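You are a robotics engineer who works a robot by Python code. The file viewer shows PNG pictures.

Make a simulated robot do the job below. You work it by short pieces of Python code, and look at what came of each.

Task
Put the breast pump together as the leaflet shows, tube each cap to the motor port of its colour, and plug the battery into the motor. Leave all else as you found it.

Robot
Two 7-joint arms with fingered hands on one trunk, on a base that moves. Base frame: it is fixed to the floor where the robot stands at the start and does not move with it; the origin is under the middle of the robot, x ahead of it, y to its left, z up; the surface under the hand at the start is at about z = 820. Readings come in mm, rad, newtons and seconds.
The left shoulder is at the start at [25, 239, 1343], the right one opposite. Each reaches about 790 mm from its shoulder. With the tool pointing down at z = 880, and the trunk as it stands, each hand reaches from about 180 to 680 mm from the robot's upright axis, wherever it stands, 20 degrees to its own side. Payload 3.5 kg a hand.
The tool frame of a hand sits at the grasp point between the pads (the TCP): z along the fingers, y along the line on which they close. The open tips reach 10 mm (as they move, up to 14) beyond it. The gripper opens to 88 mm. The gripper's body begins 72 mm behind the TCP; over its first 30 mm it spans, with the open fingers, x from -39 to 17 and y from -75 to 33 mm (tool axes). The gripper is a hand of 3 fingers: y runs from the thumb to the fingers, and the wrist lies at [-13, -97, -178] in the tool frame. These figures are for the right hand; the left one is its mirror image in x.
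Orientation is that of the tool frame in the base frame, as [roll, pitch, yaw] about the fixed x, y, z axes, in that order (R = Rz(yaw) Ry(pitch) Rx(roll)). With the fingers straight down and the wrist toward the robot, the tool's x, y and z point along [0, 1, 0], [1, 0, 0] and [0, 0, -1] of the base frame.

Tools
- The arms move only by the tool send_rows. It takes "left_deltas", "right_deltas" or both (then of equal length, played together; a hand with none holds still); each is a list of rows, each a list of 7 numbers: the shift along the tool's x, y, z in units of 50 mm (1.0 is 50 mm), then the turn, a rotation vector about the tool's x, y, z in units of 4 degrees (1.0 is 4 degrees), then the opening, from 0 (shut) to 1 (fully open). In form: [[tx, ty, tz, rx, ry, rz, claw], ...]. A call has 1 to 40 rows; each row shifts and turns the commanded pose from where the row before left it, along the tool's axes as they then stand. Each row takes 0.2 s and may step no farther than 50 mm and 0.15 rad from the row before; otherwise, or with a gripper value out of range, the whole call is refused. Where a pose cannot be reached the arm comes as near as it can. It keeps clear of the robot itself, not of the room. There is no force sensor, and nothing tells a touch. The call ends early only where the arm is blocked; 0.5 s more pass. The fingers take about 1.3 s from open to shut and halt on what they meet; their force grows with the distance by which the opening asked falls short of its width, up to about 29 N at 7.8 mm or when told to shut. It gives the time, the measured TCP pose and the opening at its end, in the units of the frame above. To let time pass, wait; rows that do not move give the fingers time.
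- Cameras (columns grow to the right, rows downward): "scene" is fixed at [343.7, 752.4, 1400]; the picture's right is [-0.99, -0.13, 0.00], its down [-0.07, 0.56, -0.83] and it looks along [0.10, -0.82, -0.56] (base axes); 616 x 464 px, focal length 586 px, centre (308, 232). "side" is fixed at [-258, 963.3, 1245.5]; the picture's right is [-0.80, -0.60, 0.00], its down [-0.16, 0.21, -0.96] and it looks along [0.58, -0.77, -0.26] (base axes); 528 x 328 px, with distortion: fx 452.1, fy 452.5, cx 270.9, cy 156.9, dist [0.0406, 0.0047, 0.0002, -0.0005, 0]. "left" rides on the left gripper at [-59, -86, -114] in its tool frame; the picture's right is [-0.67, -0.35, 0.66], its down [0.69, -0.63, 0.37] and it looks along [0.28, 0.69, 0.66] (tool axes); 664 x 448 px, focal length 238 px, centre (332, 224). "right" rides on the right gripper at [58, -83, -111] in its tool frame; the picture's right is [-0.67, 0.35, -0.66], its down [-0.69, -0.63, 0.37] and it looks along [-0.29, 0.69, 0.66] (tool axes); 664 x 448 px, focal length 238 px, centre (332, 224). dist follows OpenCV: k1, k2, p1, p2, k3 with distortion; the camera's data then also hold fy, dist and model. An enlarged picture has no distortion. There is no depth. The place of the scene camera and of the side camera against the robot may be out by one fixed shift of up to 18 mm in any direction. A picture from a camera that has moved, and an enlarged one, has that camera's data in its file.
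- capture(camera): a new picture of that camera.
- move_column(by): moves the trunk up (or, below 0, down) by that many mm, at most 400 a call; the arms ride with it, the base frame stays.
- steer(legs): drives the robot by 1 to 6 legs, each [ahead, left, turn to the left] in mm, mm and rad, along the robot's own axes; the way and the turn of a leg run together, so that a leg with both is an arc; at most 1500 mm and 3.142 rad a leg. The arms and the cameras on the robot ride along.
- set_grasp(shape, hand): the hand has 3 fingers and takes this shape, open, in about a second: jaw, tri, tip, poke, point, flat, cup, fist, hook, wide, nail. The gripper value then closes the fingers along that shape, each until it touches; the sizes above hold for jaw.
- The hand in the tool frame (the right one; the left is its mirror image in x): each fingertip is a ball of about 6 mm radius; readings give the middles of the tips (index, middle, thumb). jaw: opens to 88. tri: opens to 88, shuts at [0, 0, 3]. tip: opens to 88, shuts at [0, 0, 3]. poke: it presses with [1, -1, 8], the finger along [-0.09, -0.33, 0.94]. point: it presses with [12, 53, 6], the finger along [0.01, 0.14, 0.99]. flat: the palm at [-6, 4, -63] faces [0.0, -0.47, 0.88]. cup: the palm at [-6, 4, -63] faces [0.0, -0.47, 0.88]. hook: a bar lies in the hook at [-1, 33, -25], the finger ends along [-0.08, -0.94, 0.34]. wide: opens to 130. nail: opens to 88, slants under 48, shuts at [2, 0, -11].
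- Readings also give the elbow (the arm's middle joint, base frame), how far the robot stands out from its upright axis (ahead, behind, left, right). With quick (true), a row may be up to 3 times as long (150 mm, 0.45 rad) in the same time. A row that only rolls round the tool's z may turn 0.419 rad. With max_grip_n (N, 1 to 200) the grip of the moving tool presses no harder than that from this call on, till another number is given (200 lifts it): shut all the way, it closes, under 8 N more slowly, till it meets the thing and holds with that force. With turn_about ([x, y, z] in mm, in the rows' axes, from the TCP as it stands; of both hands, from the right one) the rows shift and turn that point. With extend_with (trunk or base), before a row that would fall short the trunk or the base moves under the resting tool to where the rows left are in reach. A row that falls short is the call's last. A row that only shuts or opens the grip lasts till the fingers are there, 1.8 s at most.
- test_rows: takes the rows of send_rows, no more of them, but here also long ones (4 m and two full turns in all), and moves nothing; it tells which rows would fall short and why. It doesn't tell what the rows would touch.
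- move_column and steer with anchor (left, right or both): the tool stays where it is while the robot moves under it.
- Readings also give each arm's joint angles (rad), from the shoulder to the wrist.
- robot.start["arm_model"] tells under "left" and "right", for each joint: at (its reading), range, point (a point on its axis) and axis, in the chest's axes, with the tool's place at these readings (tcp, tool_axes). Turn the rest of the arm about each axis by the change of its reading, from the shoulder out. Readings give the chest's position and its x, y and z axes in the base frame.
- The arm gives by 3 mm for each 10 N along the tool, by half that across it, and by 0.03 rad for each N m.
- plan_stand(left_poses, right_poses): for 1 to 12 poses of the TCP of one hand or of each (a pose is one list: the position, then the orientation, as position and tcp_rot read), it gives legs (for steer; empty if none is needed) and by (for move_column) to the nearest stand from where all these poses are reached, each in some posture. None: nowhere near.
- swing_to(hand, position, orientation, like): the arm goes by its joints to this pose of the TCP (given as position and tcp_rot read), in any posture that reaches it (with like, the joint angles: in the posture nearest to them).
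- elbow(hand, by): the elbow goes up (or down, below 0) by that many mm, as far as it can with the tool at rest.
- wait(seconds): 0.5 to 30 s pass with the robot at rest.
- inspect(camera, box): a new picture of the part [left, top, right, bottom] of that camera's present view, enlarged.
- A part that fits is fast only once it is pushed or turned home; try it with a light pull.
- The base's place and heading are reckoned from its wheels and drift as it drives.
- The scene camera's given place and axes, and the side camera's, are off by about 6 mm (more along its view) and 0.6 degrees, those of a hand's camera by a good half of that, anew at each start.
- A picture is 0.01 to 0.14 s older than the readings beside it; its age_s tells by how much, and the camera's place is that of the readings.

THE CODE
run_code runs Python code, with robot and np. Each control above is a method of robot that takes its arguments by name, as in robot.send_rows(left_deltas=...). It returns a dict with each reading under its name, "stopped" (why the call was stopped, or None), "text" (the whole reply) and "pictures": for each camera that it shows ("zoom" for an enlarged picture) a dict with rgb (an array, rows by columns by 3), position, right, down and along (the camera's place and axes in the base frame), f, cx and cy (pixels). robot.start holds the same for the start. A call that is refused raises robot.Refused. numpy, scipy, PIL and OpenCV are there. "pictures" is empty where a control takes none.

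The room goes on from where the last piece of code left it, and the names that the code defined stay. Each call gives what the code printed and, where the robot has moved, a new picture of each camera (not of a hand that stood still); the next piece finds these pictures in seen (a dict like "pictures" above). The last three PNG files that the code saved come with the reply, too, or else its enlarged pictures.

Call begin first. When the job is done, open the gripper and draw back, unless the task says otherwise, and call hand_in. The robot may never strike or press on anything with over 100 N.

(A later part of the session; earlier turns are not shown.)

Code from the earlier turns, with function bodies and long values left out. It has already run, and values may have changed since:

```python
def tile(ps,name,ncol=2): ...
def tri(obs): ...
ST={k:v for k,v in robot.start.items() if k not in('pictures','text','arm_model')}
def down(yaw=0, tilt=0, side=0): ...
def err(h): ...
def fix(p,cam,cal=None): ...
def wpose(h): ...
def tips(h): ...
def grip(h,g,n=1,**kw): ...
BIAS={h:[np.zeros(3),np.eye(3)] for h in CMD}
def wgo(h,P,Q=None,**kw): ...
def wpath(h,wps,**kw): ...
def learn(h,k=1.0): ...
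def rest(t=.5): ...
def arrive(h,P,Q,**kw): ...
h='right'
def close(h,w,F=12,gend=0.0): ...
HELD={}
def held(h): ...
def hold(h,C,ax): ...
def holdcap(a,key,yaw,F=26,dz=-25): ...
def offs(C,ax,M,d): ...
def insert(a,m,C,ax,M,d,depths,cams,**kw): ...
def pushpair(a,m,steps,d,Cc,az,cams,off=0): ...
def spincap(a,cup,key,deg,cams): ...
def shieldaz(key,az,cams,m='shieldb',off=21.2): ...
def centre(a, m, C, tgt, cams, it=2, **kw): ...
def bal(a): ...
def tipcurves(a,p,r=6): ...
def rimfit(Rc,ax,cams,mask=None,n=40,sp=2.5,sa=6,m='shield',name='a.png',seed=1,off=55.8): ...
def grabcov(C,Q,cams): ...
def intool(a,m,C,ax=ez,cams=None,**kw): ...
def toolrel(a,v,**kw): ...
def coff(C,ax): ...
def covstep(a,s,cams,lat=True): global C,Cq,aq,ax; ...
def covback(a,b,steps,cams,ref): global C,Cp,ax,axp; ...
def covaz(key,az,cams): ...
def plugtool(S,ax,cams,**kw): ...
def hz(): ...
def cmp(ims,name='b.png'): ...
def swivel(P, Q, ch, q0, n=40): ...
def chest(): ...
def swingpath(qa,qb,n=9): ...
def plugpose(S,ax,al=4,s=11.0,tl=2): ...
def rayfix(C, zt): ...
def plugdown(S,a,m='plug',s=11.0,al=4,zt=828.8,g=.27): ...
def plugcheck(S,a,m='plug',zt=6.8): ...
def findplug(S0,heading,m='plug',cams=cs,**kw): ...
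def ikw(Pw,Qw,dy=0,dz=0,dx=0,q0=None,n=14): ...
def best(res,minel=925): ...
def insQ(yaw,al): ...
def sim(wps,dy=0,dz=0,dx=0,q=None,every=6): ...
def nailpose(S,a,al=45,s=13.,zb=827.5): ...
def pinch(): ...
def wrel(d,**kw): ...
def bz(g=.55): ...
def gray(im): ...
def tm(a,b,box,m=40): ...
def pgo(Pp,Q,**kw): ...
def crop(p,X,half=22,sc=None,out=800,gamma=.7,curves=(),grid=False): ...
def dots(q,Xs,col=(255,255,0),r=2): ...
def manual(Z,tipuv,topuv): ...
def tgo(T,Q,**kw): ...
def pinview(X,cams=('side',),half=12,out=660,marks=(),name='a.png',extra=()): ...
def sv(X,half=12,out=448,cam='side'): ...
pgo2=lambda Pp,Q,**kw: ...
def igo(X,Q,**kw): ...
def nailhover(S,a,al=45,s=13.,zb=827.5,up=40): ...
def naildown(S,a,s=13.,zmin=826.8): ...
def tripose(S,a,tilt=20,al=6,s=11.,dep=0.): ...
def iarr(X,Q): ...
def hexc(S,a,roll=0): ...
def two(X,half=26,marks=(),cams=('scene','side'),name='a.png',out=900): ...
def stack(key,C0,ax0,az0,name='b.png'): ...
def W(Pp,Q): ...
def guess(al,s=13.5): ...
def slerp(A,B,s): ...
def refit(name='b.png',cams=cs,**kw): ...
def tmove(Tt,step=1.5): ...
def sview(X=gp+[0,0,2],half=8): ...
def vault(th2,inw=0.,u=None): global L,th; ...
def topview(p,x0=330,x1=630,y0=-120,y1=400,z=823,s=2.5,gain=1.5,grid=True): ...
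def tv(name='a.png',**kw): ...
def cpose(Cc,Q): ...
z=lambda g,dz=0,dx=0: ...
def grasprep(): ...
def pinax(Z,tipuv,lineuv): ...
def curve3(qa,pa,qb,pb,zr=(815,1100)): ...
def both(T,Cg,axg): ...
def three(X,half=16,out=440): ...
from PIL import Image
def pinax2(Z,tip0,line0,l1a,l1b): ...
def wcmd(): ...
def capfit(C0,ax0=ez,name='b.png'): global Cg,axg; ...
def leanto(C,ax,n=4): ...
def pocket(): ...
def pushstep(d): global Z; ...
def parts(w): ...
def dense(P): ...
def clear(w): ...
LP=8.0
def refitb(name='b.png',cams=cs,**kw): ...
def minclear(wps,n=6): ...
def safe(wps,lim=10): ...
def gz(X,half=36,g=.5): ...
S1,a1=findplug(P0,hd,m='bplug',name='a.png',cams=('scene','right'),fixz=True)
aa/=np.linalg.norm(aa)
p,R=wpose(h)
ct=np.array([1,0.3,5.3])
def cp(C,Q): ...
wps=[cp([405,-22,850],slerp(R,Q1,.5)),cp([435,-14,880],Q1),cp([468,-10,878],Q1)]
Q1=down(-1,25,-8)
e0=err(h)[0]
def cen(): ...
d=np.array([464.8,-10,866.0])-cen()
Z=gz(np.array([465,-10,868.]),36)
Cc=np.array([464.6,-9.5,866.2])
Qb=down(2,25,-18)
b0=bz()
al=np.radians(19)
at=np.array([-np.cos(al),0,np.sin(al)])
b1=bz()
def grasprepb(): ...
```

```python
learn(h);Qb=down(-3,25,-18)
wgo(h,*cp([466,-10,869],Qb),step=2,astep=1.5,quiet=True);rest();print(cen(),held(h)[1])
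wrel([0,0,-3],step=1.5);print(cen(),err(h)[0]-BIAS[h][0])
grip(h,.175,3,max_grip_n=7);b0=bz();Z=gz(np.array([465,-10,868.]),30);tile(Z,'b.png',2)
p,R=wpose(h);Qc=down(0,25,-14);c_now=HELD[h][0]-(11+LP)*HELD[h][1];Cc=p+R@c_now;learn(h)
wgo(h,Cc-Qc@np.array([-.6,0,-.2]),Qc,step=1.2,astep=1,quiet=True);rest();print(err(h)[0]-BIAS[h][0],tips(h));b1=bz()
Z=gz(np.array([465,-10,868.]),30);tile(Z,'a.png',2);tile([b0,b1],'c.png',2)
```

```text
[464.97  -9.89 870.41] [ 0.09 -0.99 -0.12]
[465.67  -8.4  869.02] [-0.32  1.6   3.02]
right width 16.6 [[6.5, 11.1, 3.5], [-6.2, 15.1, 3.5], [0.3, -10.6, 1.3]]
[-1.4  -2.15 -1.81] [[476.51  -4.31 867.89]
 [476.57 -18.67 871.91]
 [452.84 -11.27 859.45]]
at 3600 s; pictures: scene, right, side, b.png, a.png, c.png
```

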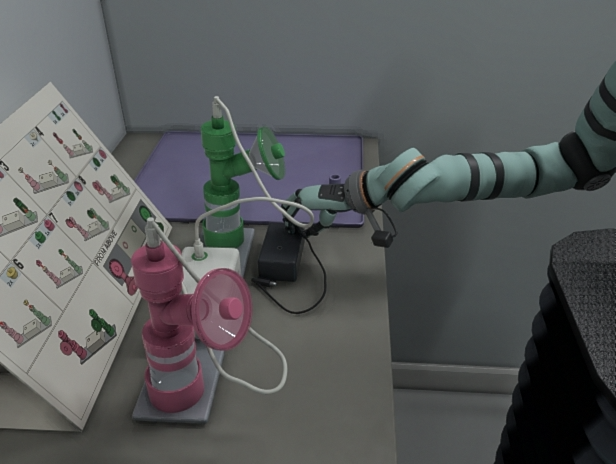

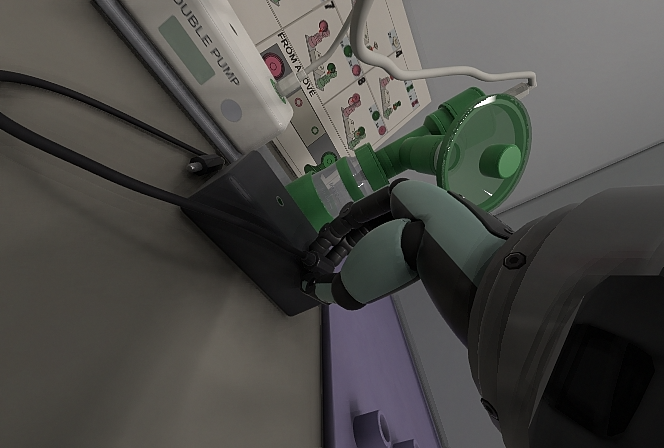

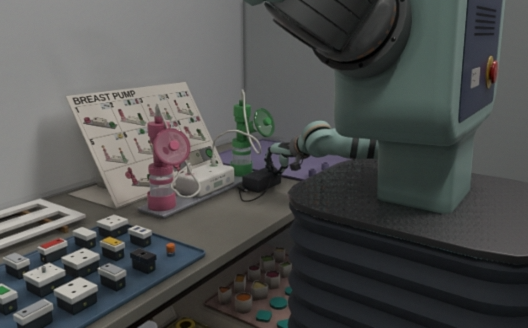

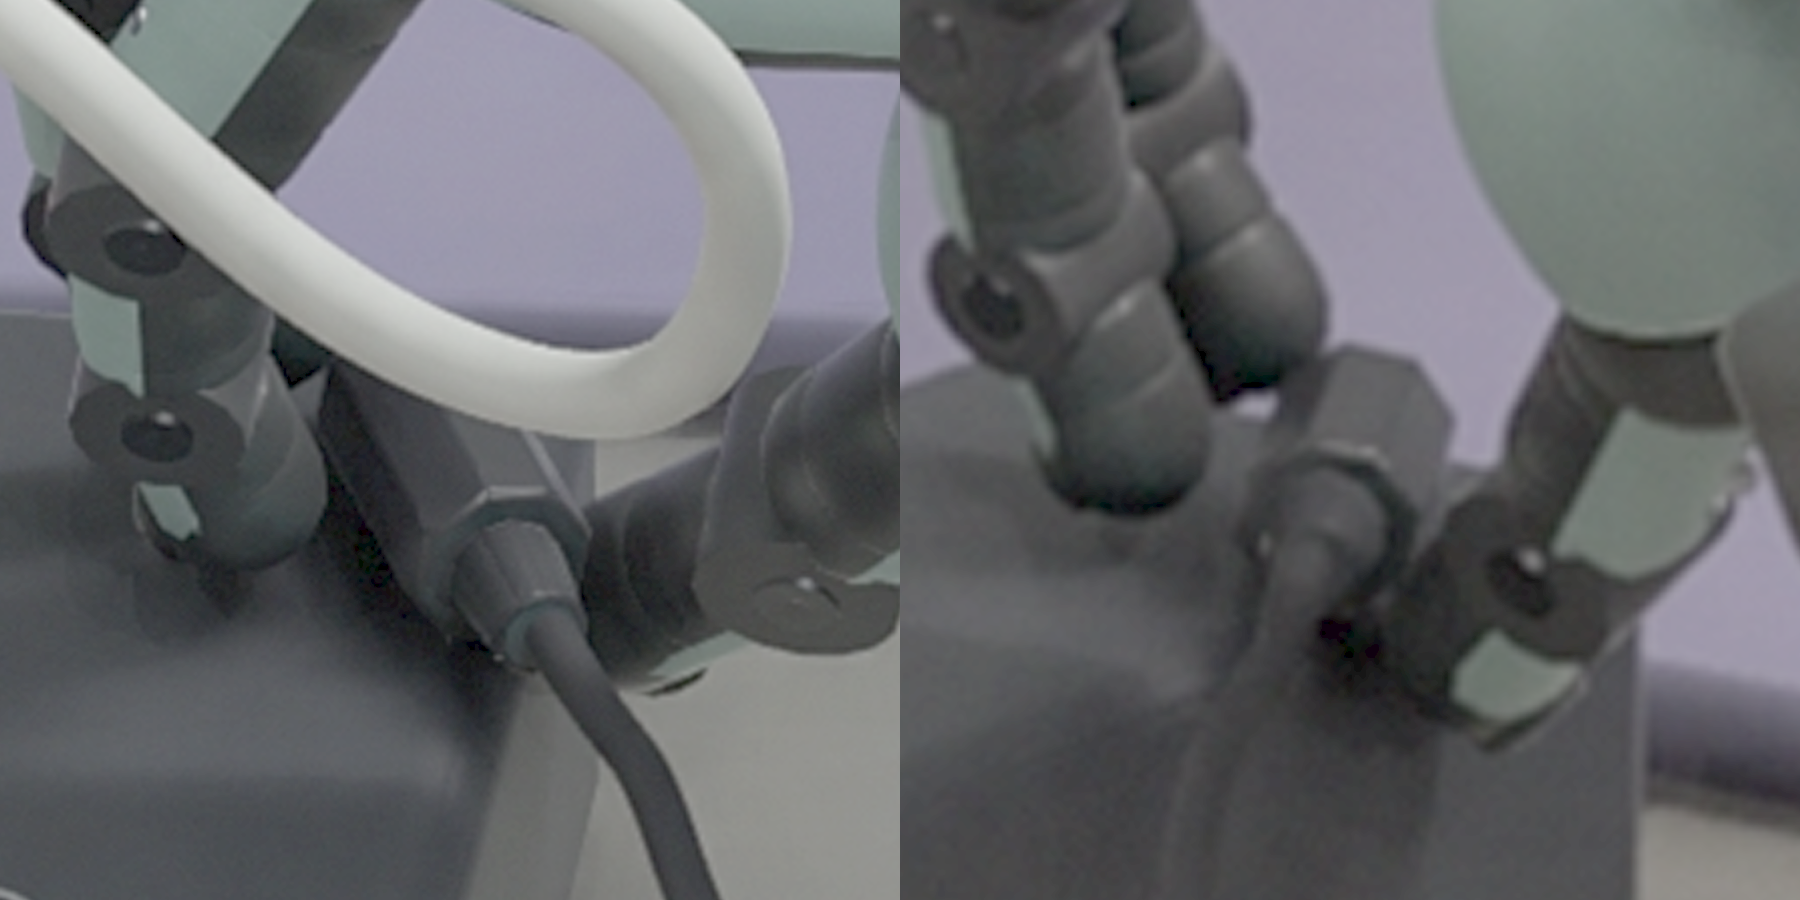

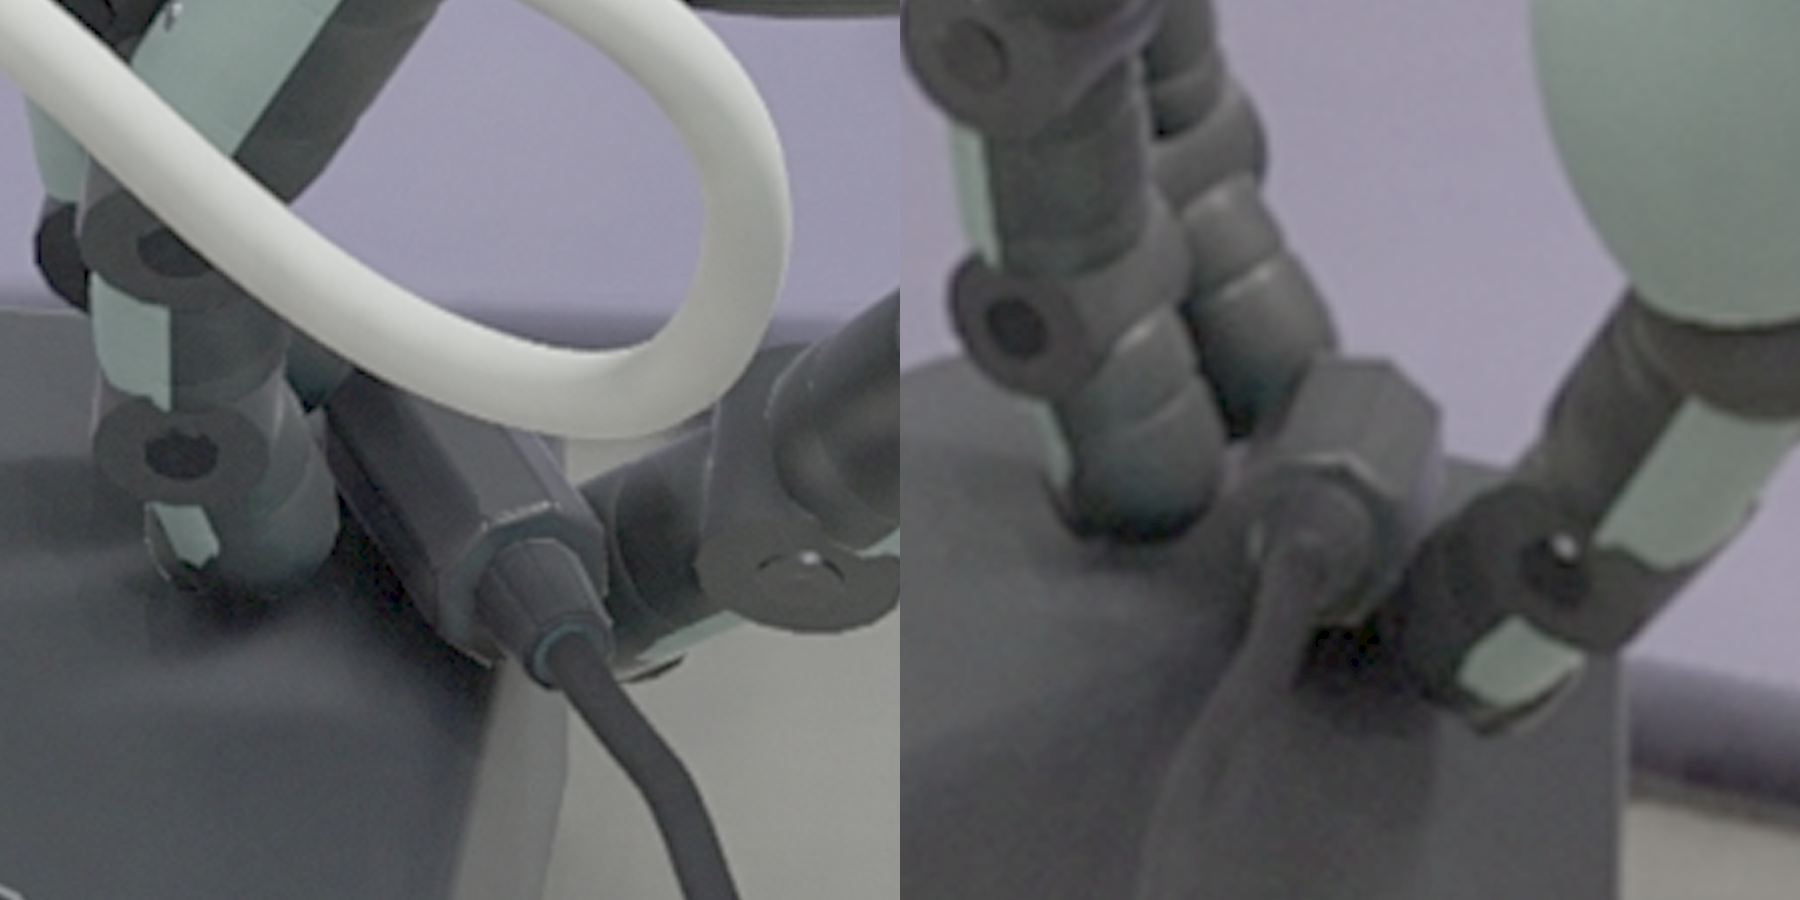

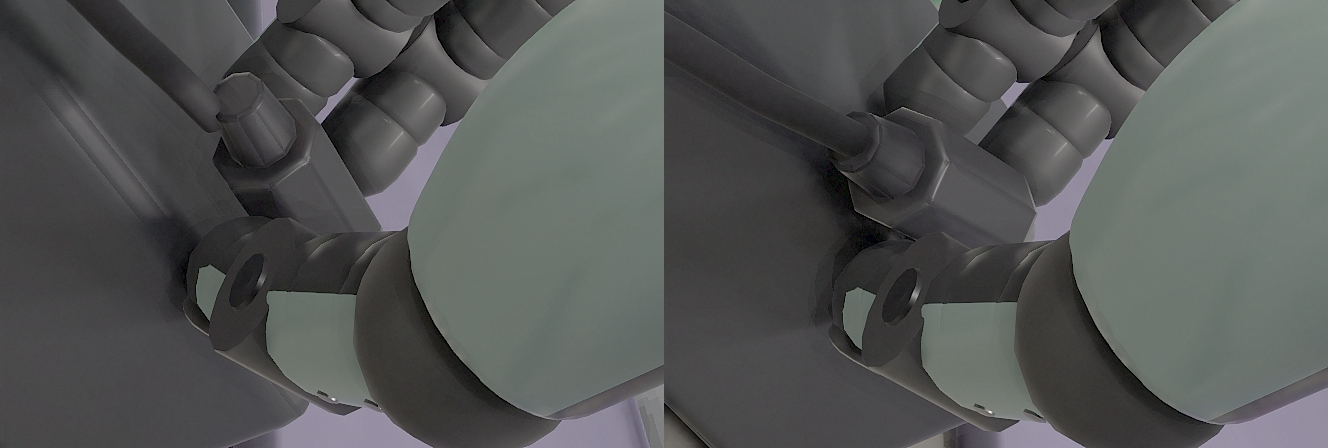

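```python
U,e=tri([(Z[0],574,654),(Z[1],403,560)]);print(U,e)
ax=np.array([np.sin(np.radians(28)),-np.cos(np.radians(28)),.12]);ax/=np.linalg.norm(ax)
hold(h,U+(29.5+LP)*ax,ax);refitb(sa=6,sp=1);grasprepb();print(cen())
```

```text
[453.65  10.92 867.28] [0.4 0.4]
bplug score 70/176 C [467.76 -17.86 866.7 ] ax [ 26.49 -63.36   2.59]
tip [471.33 -25.01 867.06] tilt 92.6 tool (array([-13.23,   6.12,   6.29]), array([-0.83,  0.43,  0.36])) alpha [25.28 21.16] pinch above shoulder 10.5 off axis [1.39 0.38 2.74]
centre in tool [ 2.52 -1.99 -0.57] tips from shoulder [ 8.15 -4.89 12.87] tips beyond axis [ 4.31 -1.03  1.23]
[462.85  -8.03 866.2 ]
at 3600 s; pictures: b.png
```

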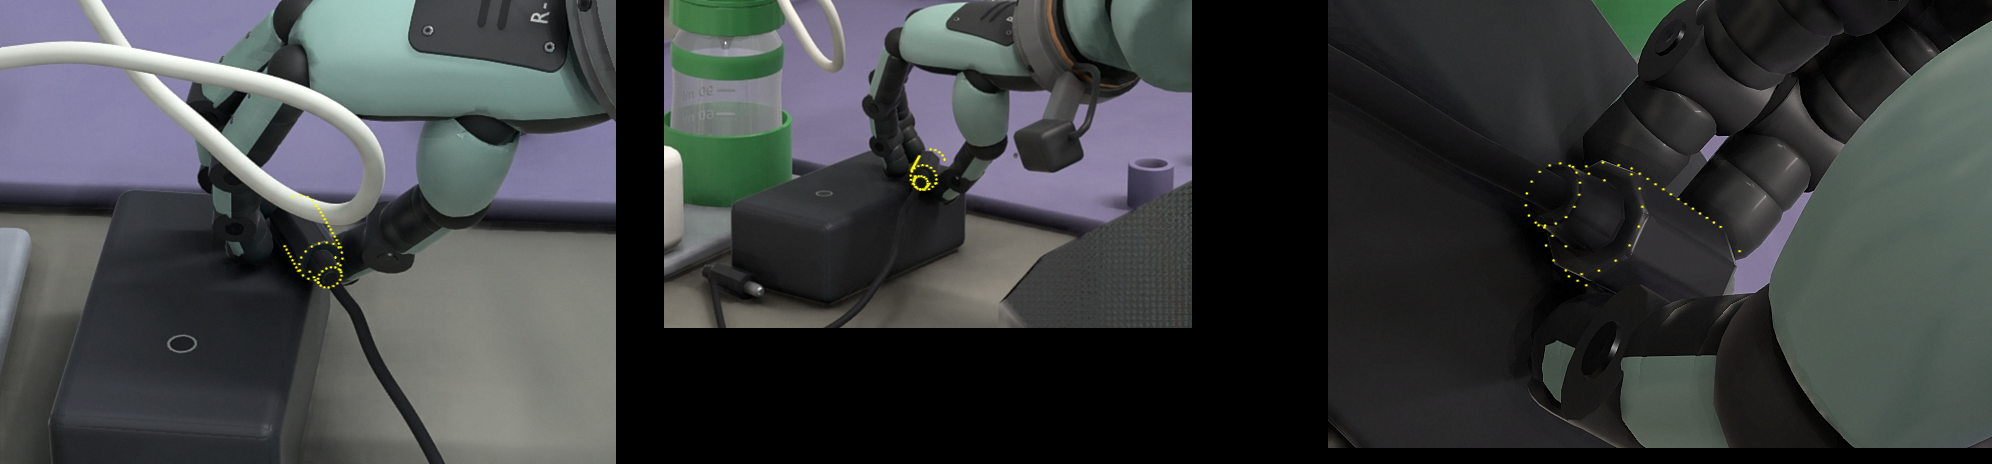

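```python
Cc=cen();Qc=down(10,25,-15);learn(h)
wgo(h,Cc+[.8,0,0]-Qc@np.array([-.5,0,.3]),Qc,step=1.5,astep=2,quiet=True);b0=bz()
close(h,11,F=8);grip(h,0.0,2,max_grip_n=12)
al=np.radians(18);at=np.array([-np.cos(al),0,np.sin(al)]);HELD[h]=(np.array([-.5,.5,.5])+(11+LP)*at,at)
wrel([-1,0,4]);wrel([0,0,6]);b1=bz()
refitb(sa=5);grasprepb();tile([b0,b1],'c.png',2)
```

```text
right closed 11.4 [[7.4, 9.5, 4.0], [-8.1, 10.0, 2.1], [0.6, -8.2, 1.7]]
right width 11.4 [[7.4, 9.5, 4.0], [-8.1, 9.0, 2.1], [0.6, -8.2, 1.7]]
bplug score 44/137 C [466.26 -15.44 875.21] ax [ 17.17 -72.83  -0.25]
tip [468.62 -23.08 875.18] tilt 89.7 tool (array([-16.52,   1.39,   4.22]), array([-0.95,  0.11,  0.3 ])) alpha [ 6.26 17.75] pinch above shoulder 11.6 off axis [1.33 0.5  3.96]
centre in tool [ 1.46 -0.68 -1.58] tips from shoulder [13.76  0.6   9.42] tips beyond axis [6.24 0.65 2.06]
at 3606 s; pictures: scene, right, side, b.png, c.png
```

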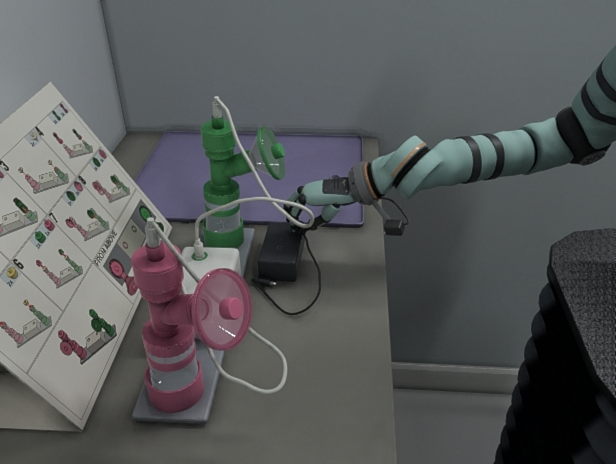

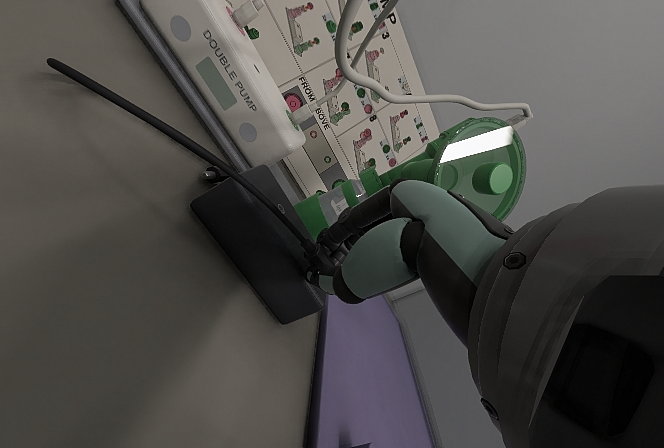

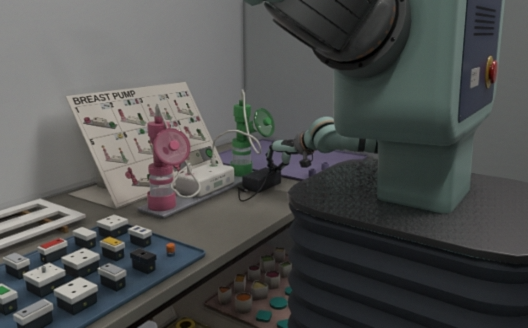

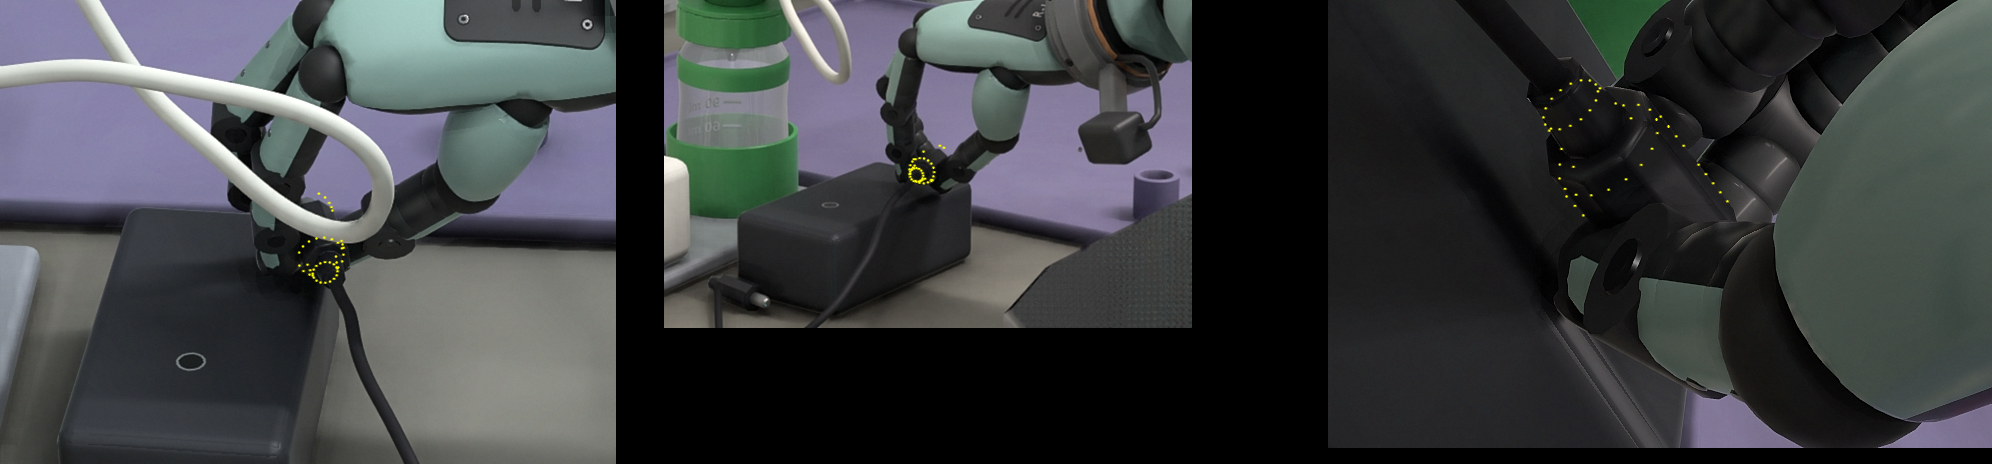

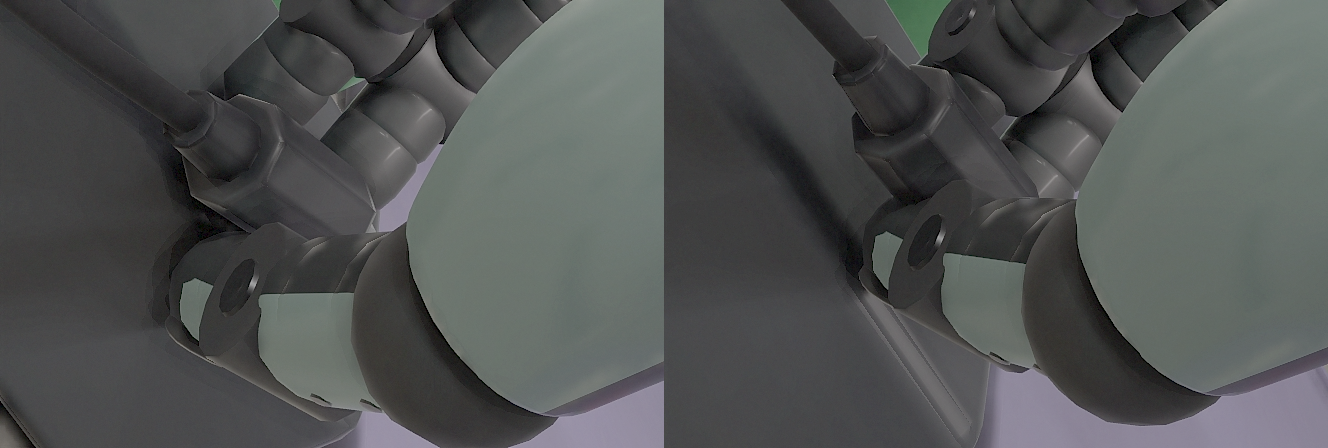

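```python
T,a_=held(h);hold(h,T-3.5*a_,a_);refitb(sa=5,sp=1.2,n=30);grasprepb()
Z=gz(cen(),30);tile([dots(q,[held(h)[0],held(h)[0]-37.5*held(h)[1]]) for q in Z],'a.png',2)
```

```text
bplug score 66/155 C [464.22 -12.11 875.58] ax [ 17.99 -71.98  -0.94]
tip [466.69 -19.72 875.45] tilt 89.1 tool (array([-13.18,   0.31,   2.52]), array([-0.94,  0.12,  0.32])) alpha [ 6.72 18.7 ] pinch above shoulder 7.7 off axis [1.77 1.28 4.72]
centre in tool [ 4.67 -1.91 -3.57] tips from shoulder [ 9.79 -3.27  5.63] tips beyond axis [7.14 1.33 2.86]
at 3606 s; pictures: b.png, a.png
```

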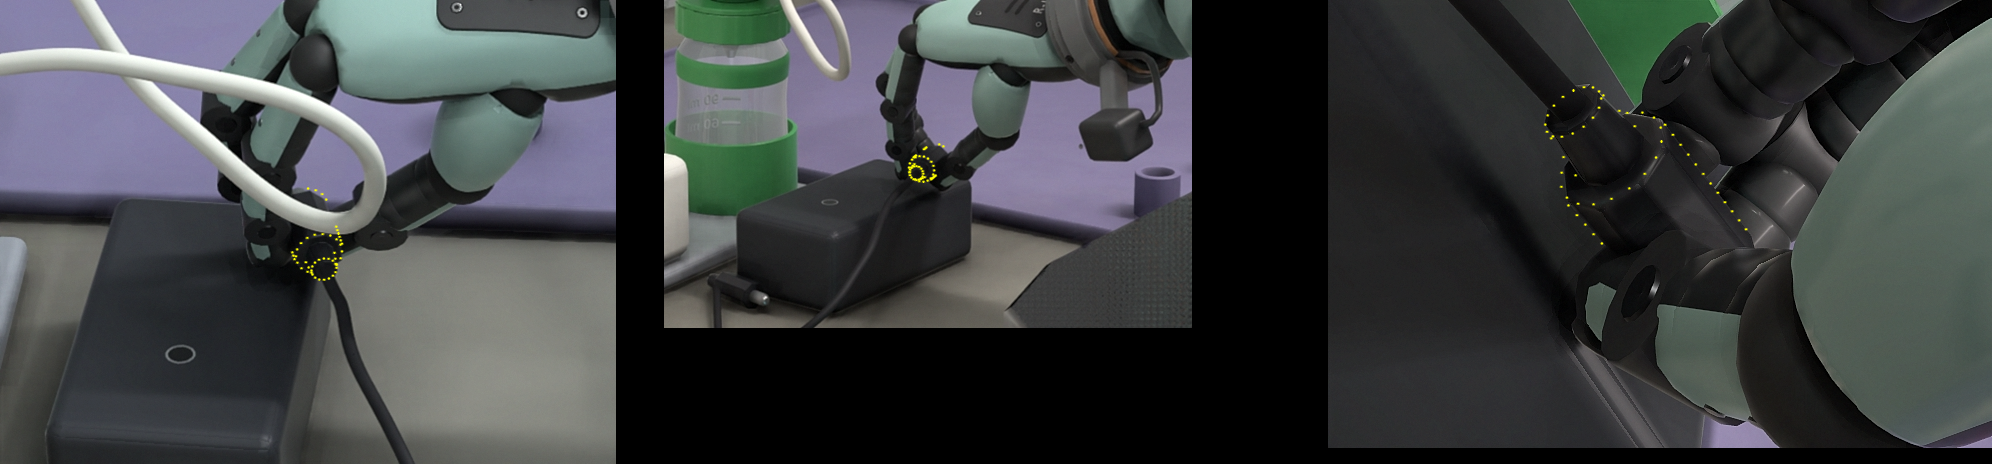

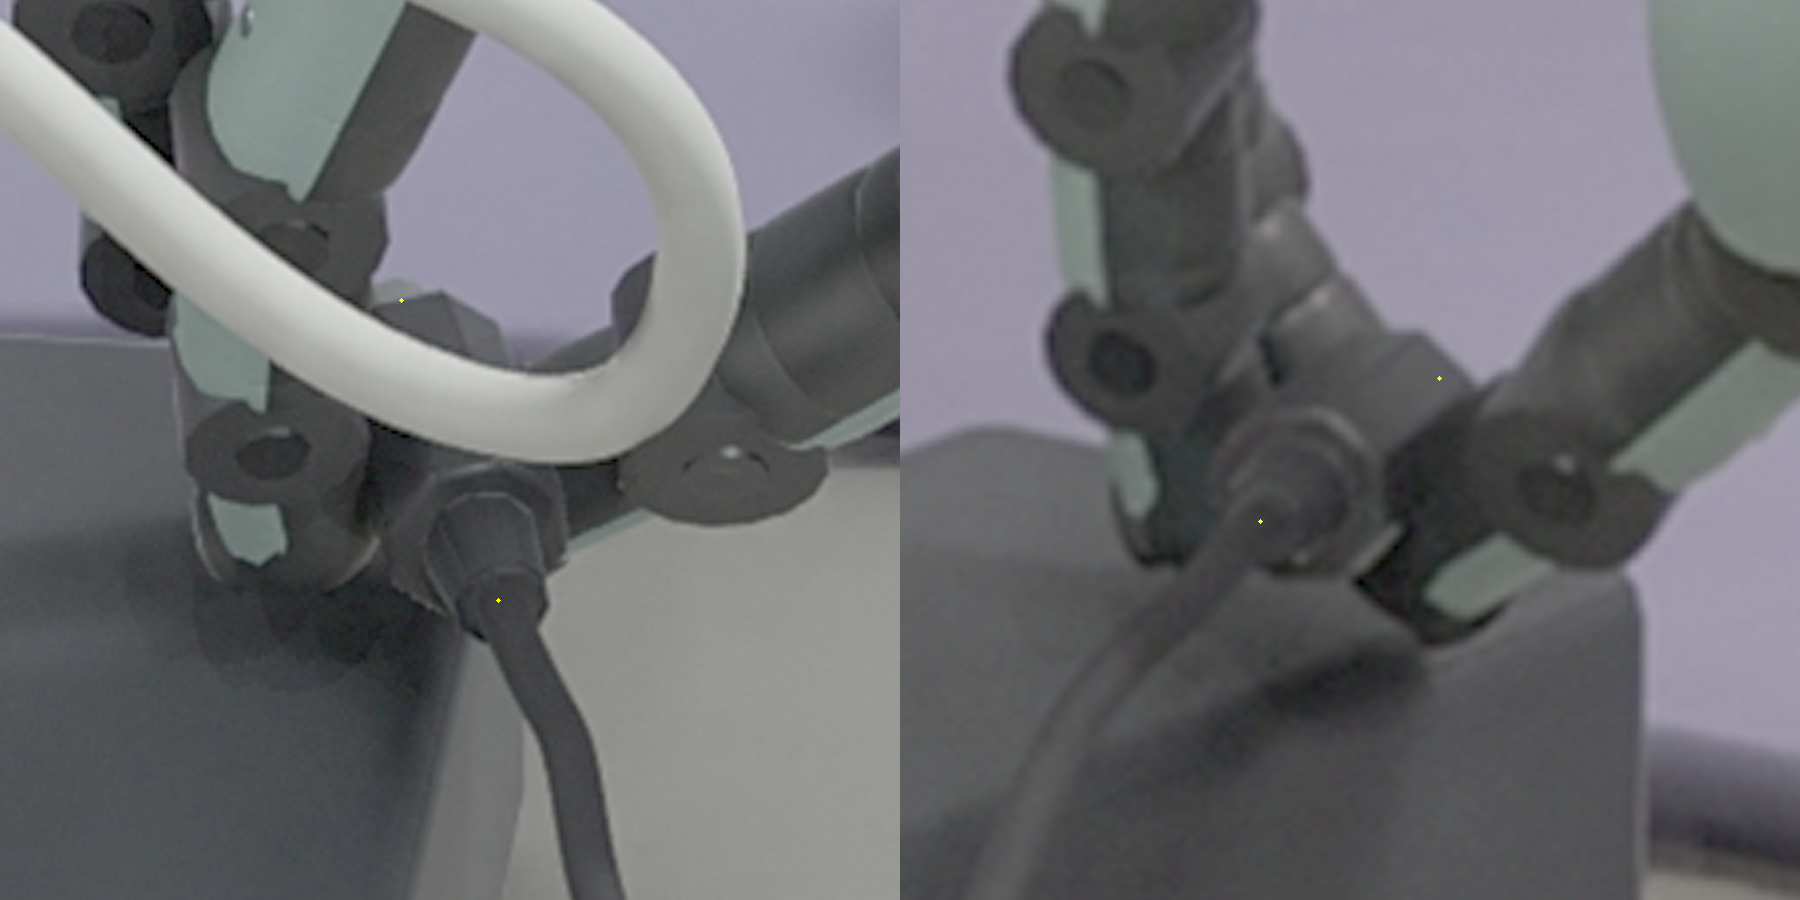

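```python
learn(h);Qc=down(19,25,-15)
wgo(h,*cp([466.5,-5,871],Qc),step=2,astep=1.5,quiet=True);rest();print(cen(),held(h)[1]);e0=err(h)[0]
wrel([0,0,868.2-cen()[2]],step=1.5);print(cen(),err(h)[0]-e0,tips(h))
a0=held(h)[1];C0=cen();C0[2]=866.2
grip(h,.17,3,max_grip_n=7);b0=bz()
wrel(-a0*[8,8,0]+[0,0,.8],step=1.6);b1=bz()
hold(h,C0+(11+LP)*a0,a0);refitb(sa=6,sp=1.5,n=30);grasprepb();print(cen());tile([b0,b1],'c.png',2)
```

```text
[466.64  -4.92 871.8 ] [ 0.44 -0.9  -0.01]
[465.83  -4.73 870.61] [-0.8  0.2  2.4] [[473.94  -1.36 866.79]
 [476.26 -15.31 872.62]
 [468.96  -9.15 869.02]]
right width 16.0 [[7.3, 12.8, 4.2], [-7.1, 12.8, 2.9], [-1.1, -11.8, 0.9]]
bplug score 28/171 C [468.42 -14.2  864.61] ax [ 19.37 -67.16 -11.63]
tip [471.07 -21.58 863.  ] tilt 78.4 tool (array([-16.35,  -4.76,  11.47]), array([-0.89, -0.07,  0.44])) alpha [-4.24 26.18] pinch above shoulder 13.2 off axis [-0.44  4.95 -0.07]
centre in tool [ 0.64 -3.36  3.09] tips from shoulder [17.66  5.35  8.71] tips beyond axis [ 3.93 -3.58 -4.46]
[464.77  -4.06 866.83]
at 3614 s; pictures: scene, right, side, b.png, c.png
```

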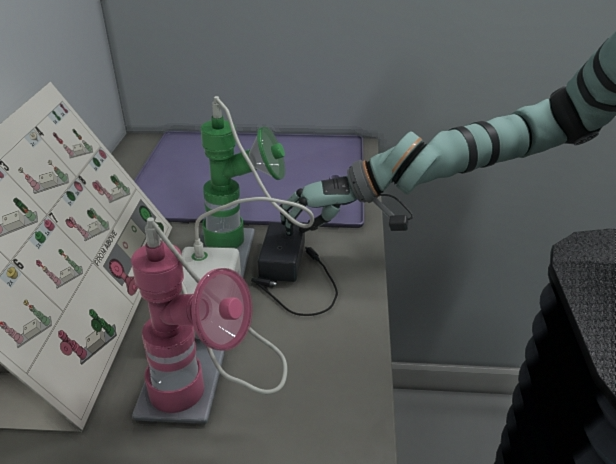

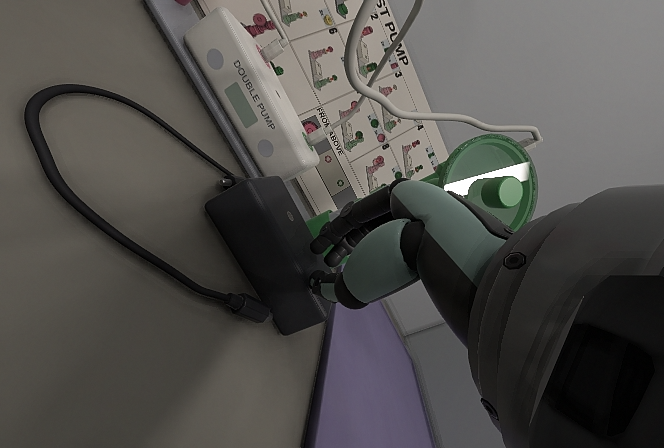

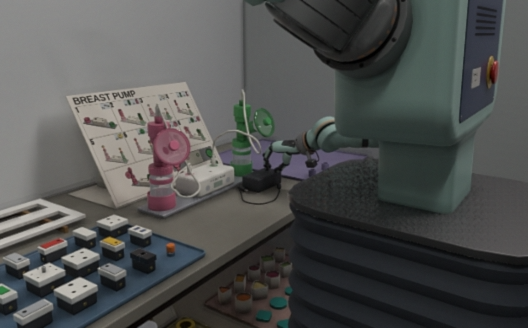

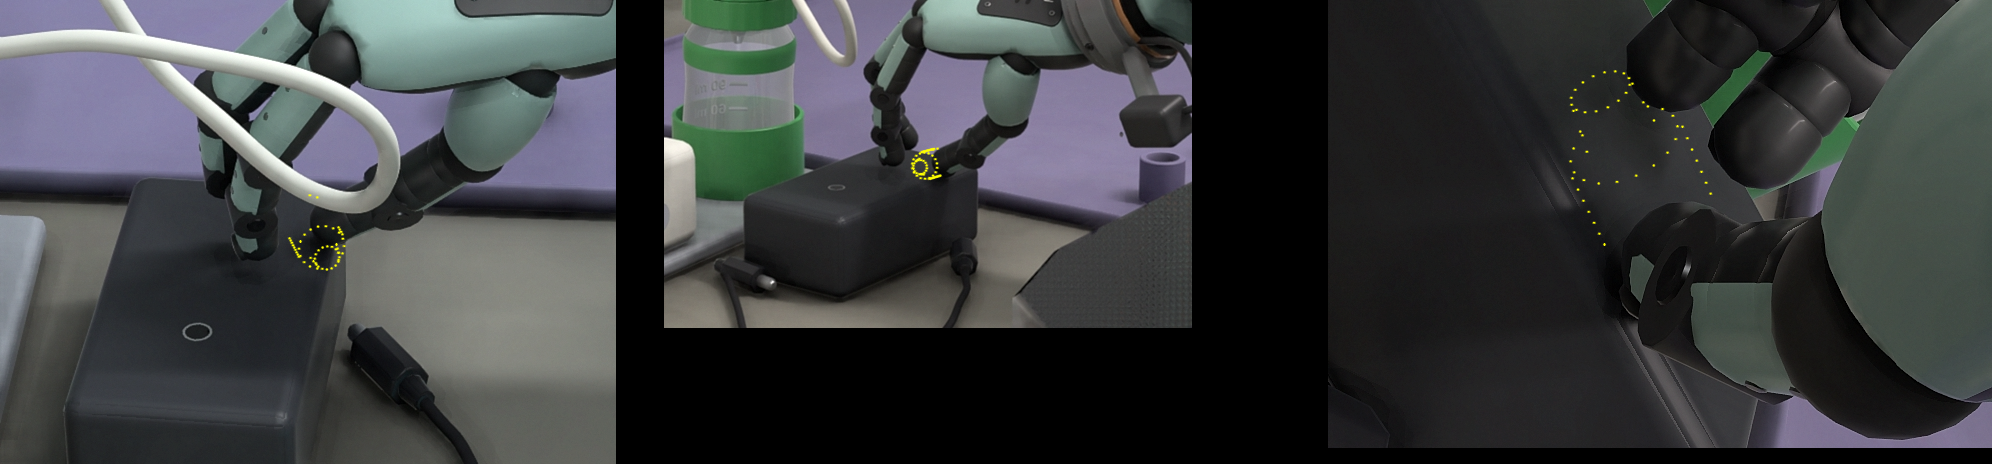

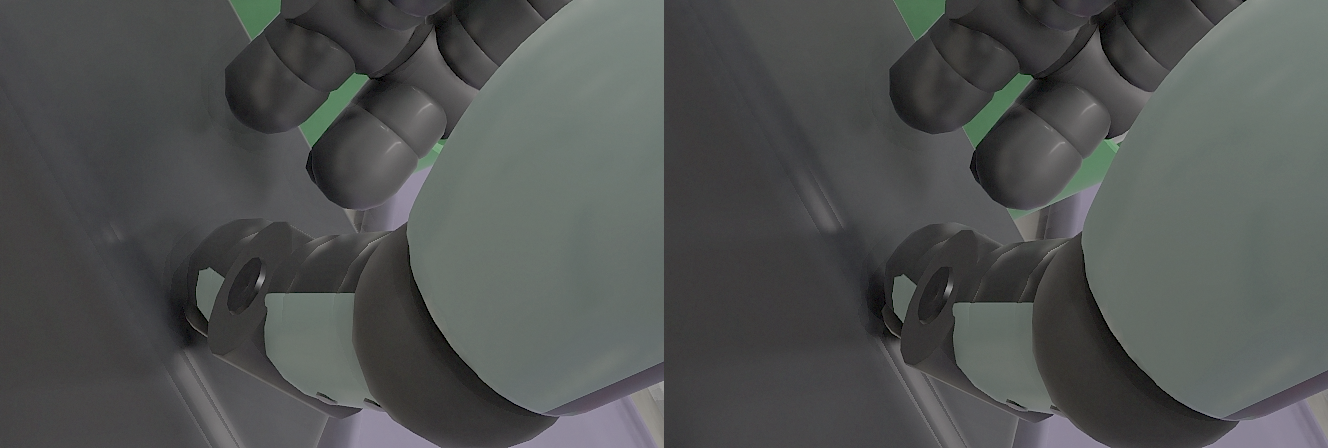

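```python
wrel([-10,-5,15],step=5);learn(h)
w=(np.array([410,-45,890.]),down(15,15,-8))
if safe([w]): wgo(h,*w,step=8,astep=3,quiet=True);rest()
pz=fix(robot.inspect(camera='scene',box=[230,205,400,333])['pictures']['zoom'],'scene')
tile([topview(pz,x0=310,x1=560,y0=-80,y1=220,z=824,s=3.5,gain=1.9)],'a.png',1)
Z=gz(np.array([470,30,845.]),75);tile(Z,'b.png',2)
```

```text
(33, 'cover', 'kn2', array([449., -16., 884.])) every row is in reach
at 3618 s; pictures: scene, right, side, a.png, b.png
```

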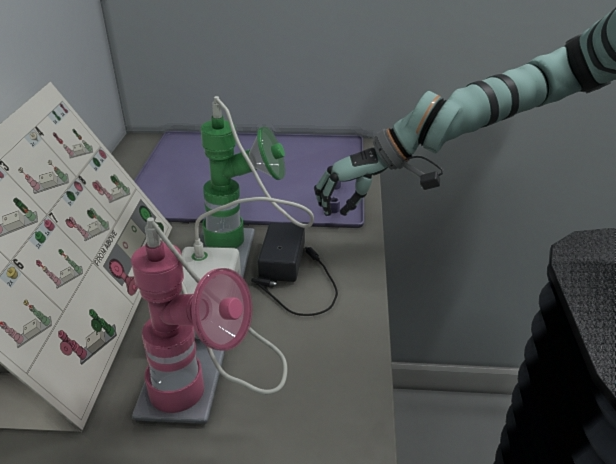

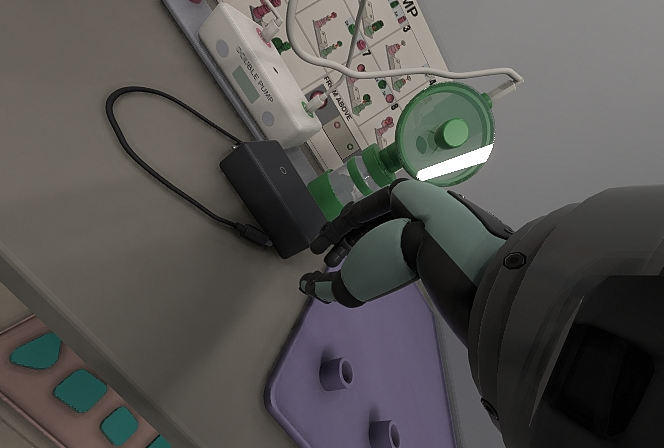

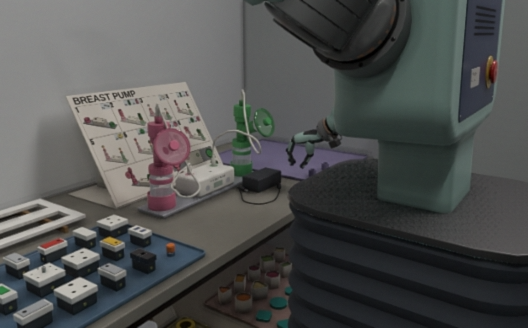

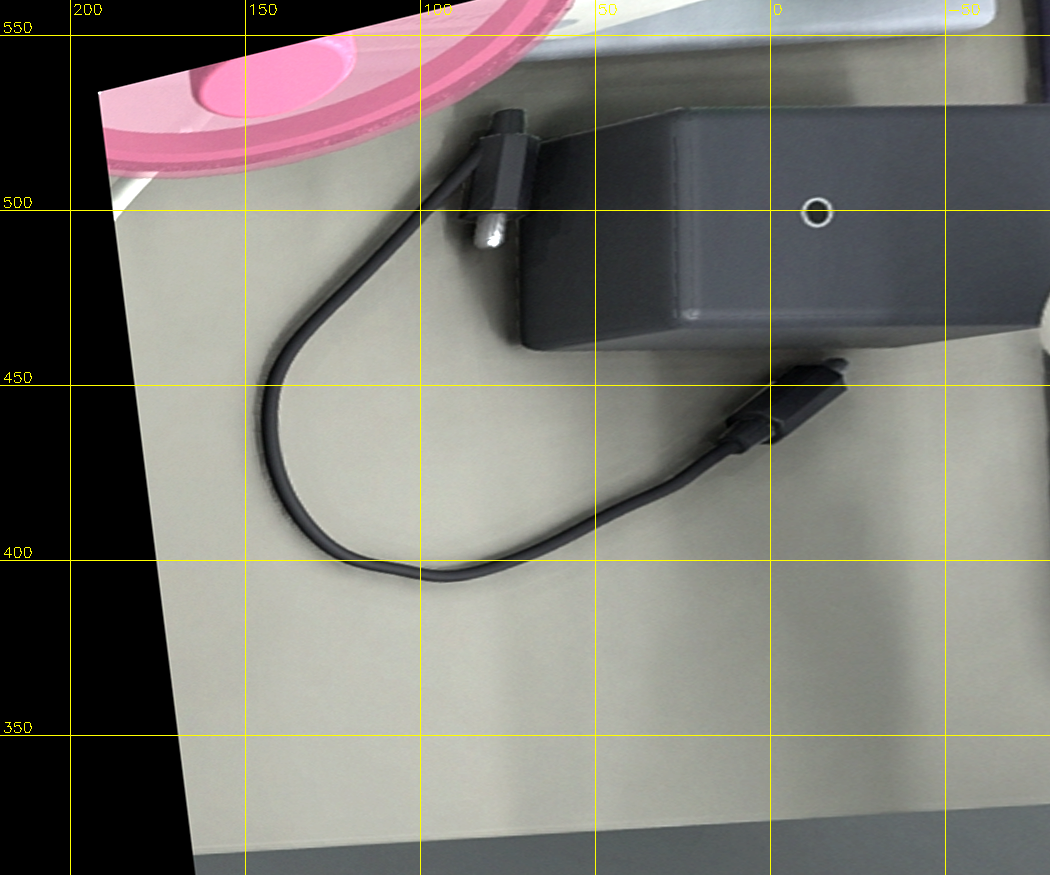

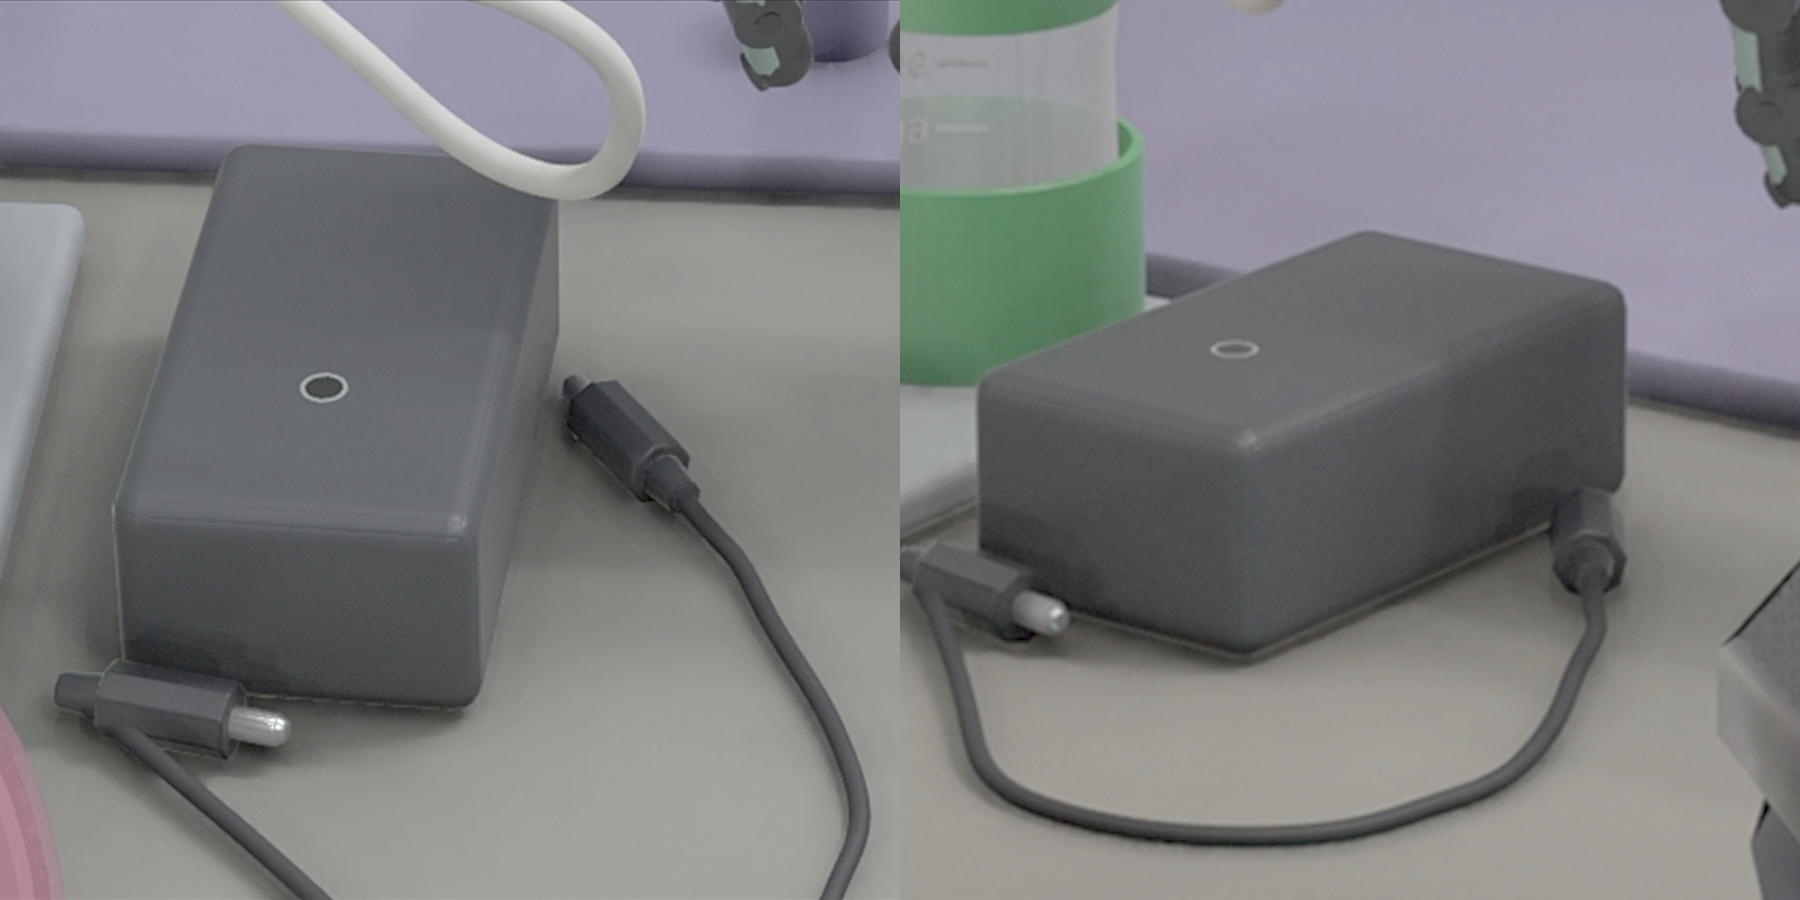

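```python
grip(h,.0,3,max_grip_n=6);Qh=down(0,15,0)
wps=[(np.array([385,30,860.]),Qh),(np.array([400,95,848.]),Qh),(np.array([422,115,838.]),Qh),(np.array([422,115,829.]),Qh),(np.array([405,200,829.]),Qh),(np.array([392,270,829.]),Qh)]
if safe(wps):
    wpath(h,wps[:2],step=10,astep=3,quiet=True);arrive(h,*wps[2],step=6);print(tips(h));e0=err(h)[0]
    for i in range(7):
        wrel([0,0,-1.6]);d=err(h)[0]-e0;print(tips(h)[:,2],d)
        if d[2]>1.4 or tips(h)[:,2].min()<826.8: break
    wrel([-15,85,0.3],step=5)
Z=two(np.array([440,130,830.]),150,out=800)
```

```text
right width 0.0 [[7.8, 1.8, 3.1], [-6.8, 2.4, 1.9], [0.0, -2.8, 2.4]]
(29, 'green', 'back', array([422., 115., 838.])) every row is in reach
right arrived [421.77 115.1  838.8 ] off [-0.23  0.1   0.8 ] [-0.11 -0.05  0.1 ] elb [44.0, -59.7, 972.1]
[[423.75 122.8  836.01]
 [424.59 108.31 837.6 ]
 [419.69 115.09 835.76]]
[833.1  834.7  832.86] [ 0.5 -1.4 -1.3]
[832.   833.6  831.76] [ 1.3 -0.9 -0.8]
[830.8  832.4  830.56] [ 2.1 -0.9 -0.4]
[829.21 830.8  828.96] [ 1.4 -1.6 -0.4]
[828.01 829.6  827.76] [ 0.1 -1.1  0. ]
[827.81 829.17 827.91] [ 1.  -0.8  1.4]
at 3639 s; pictures: scene, right, side, a.png
```

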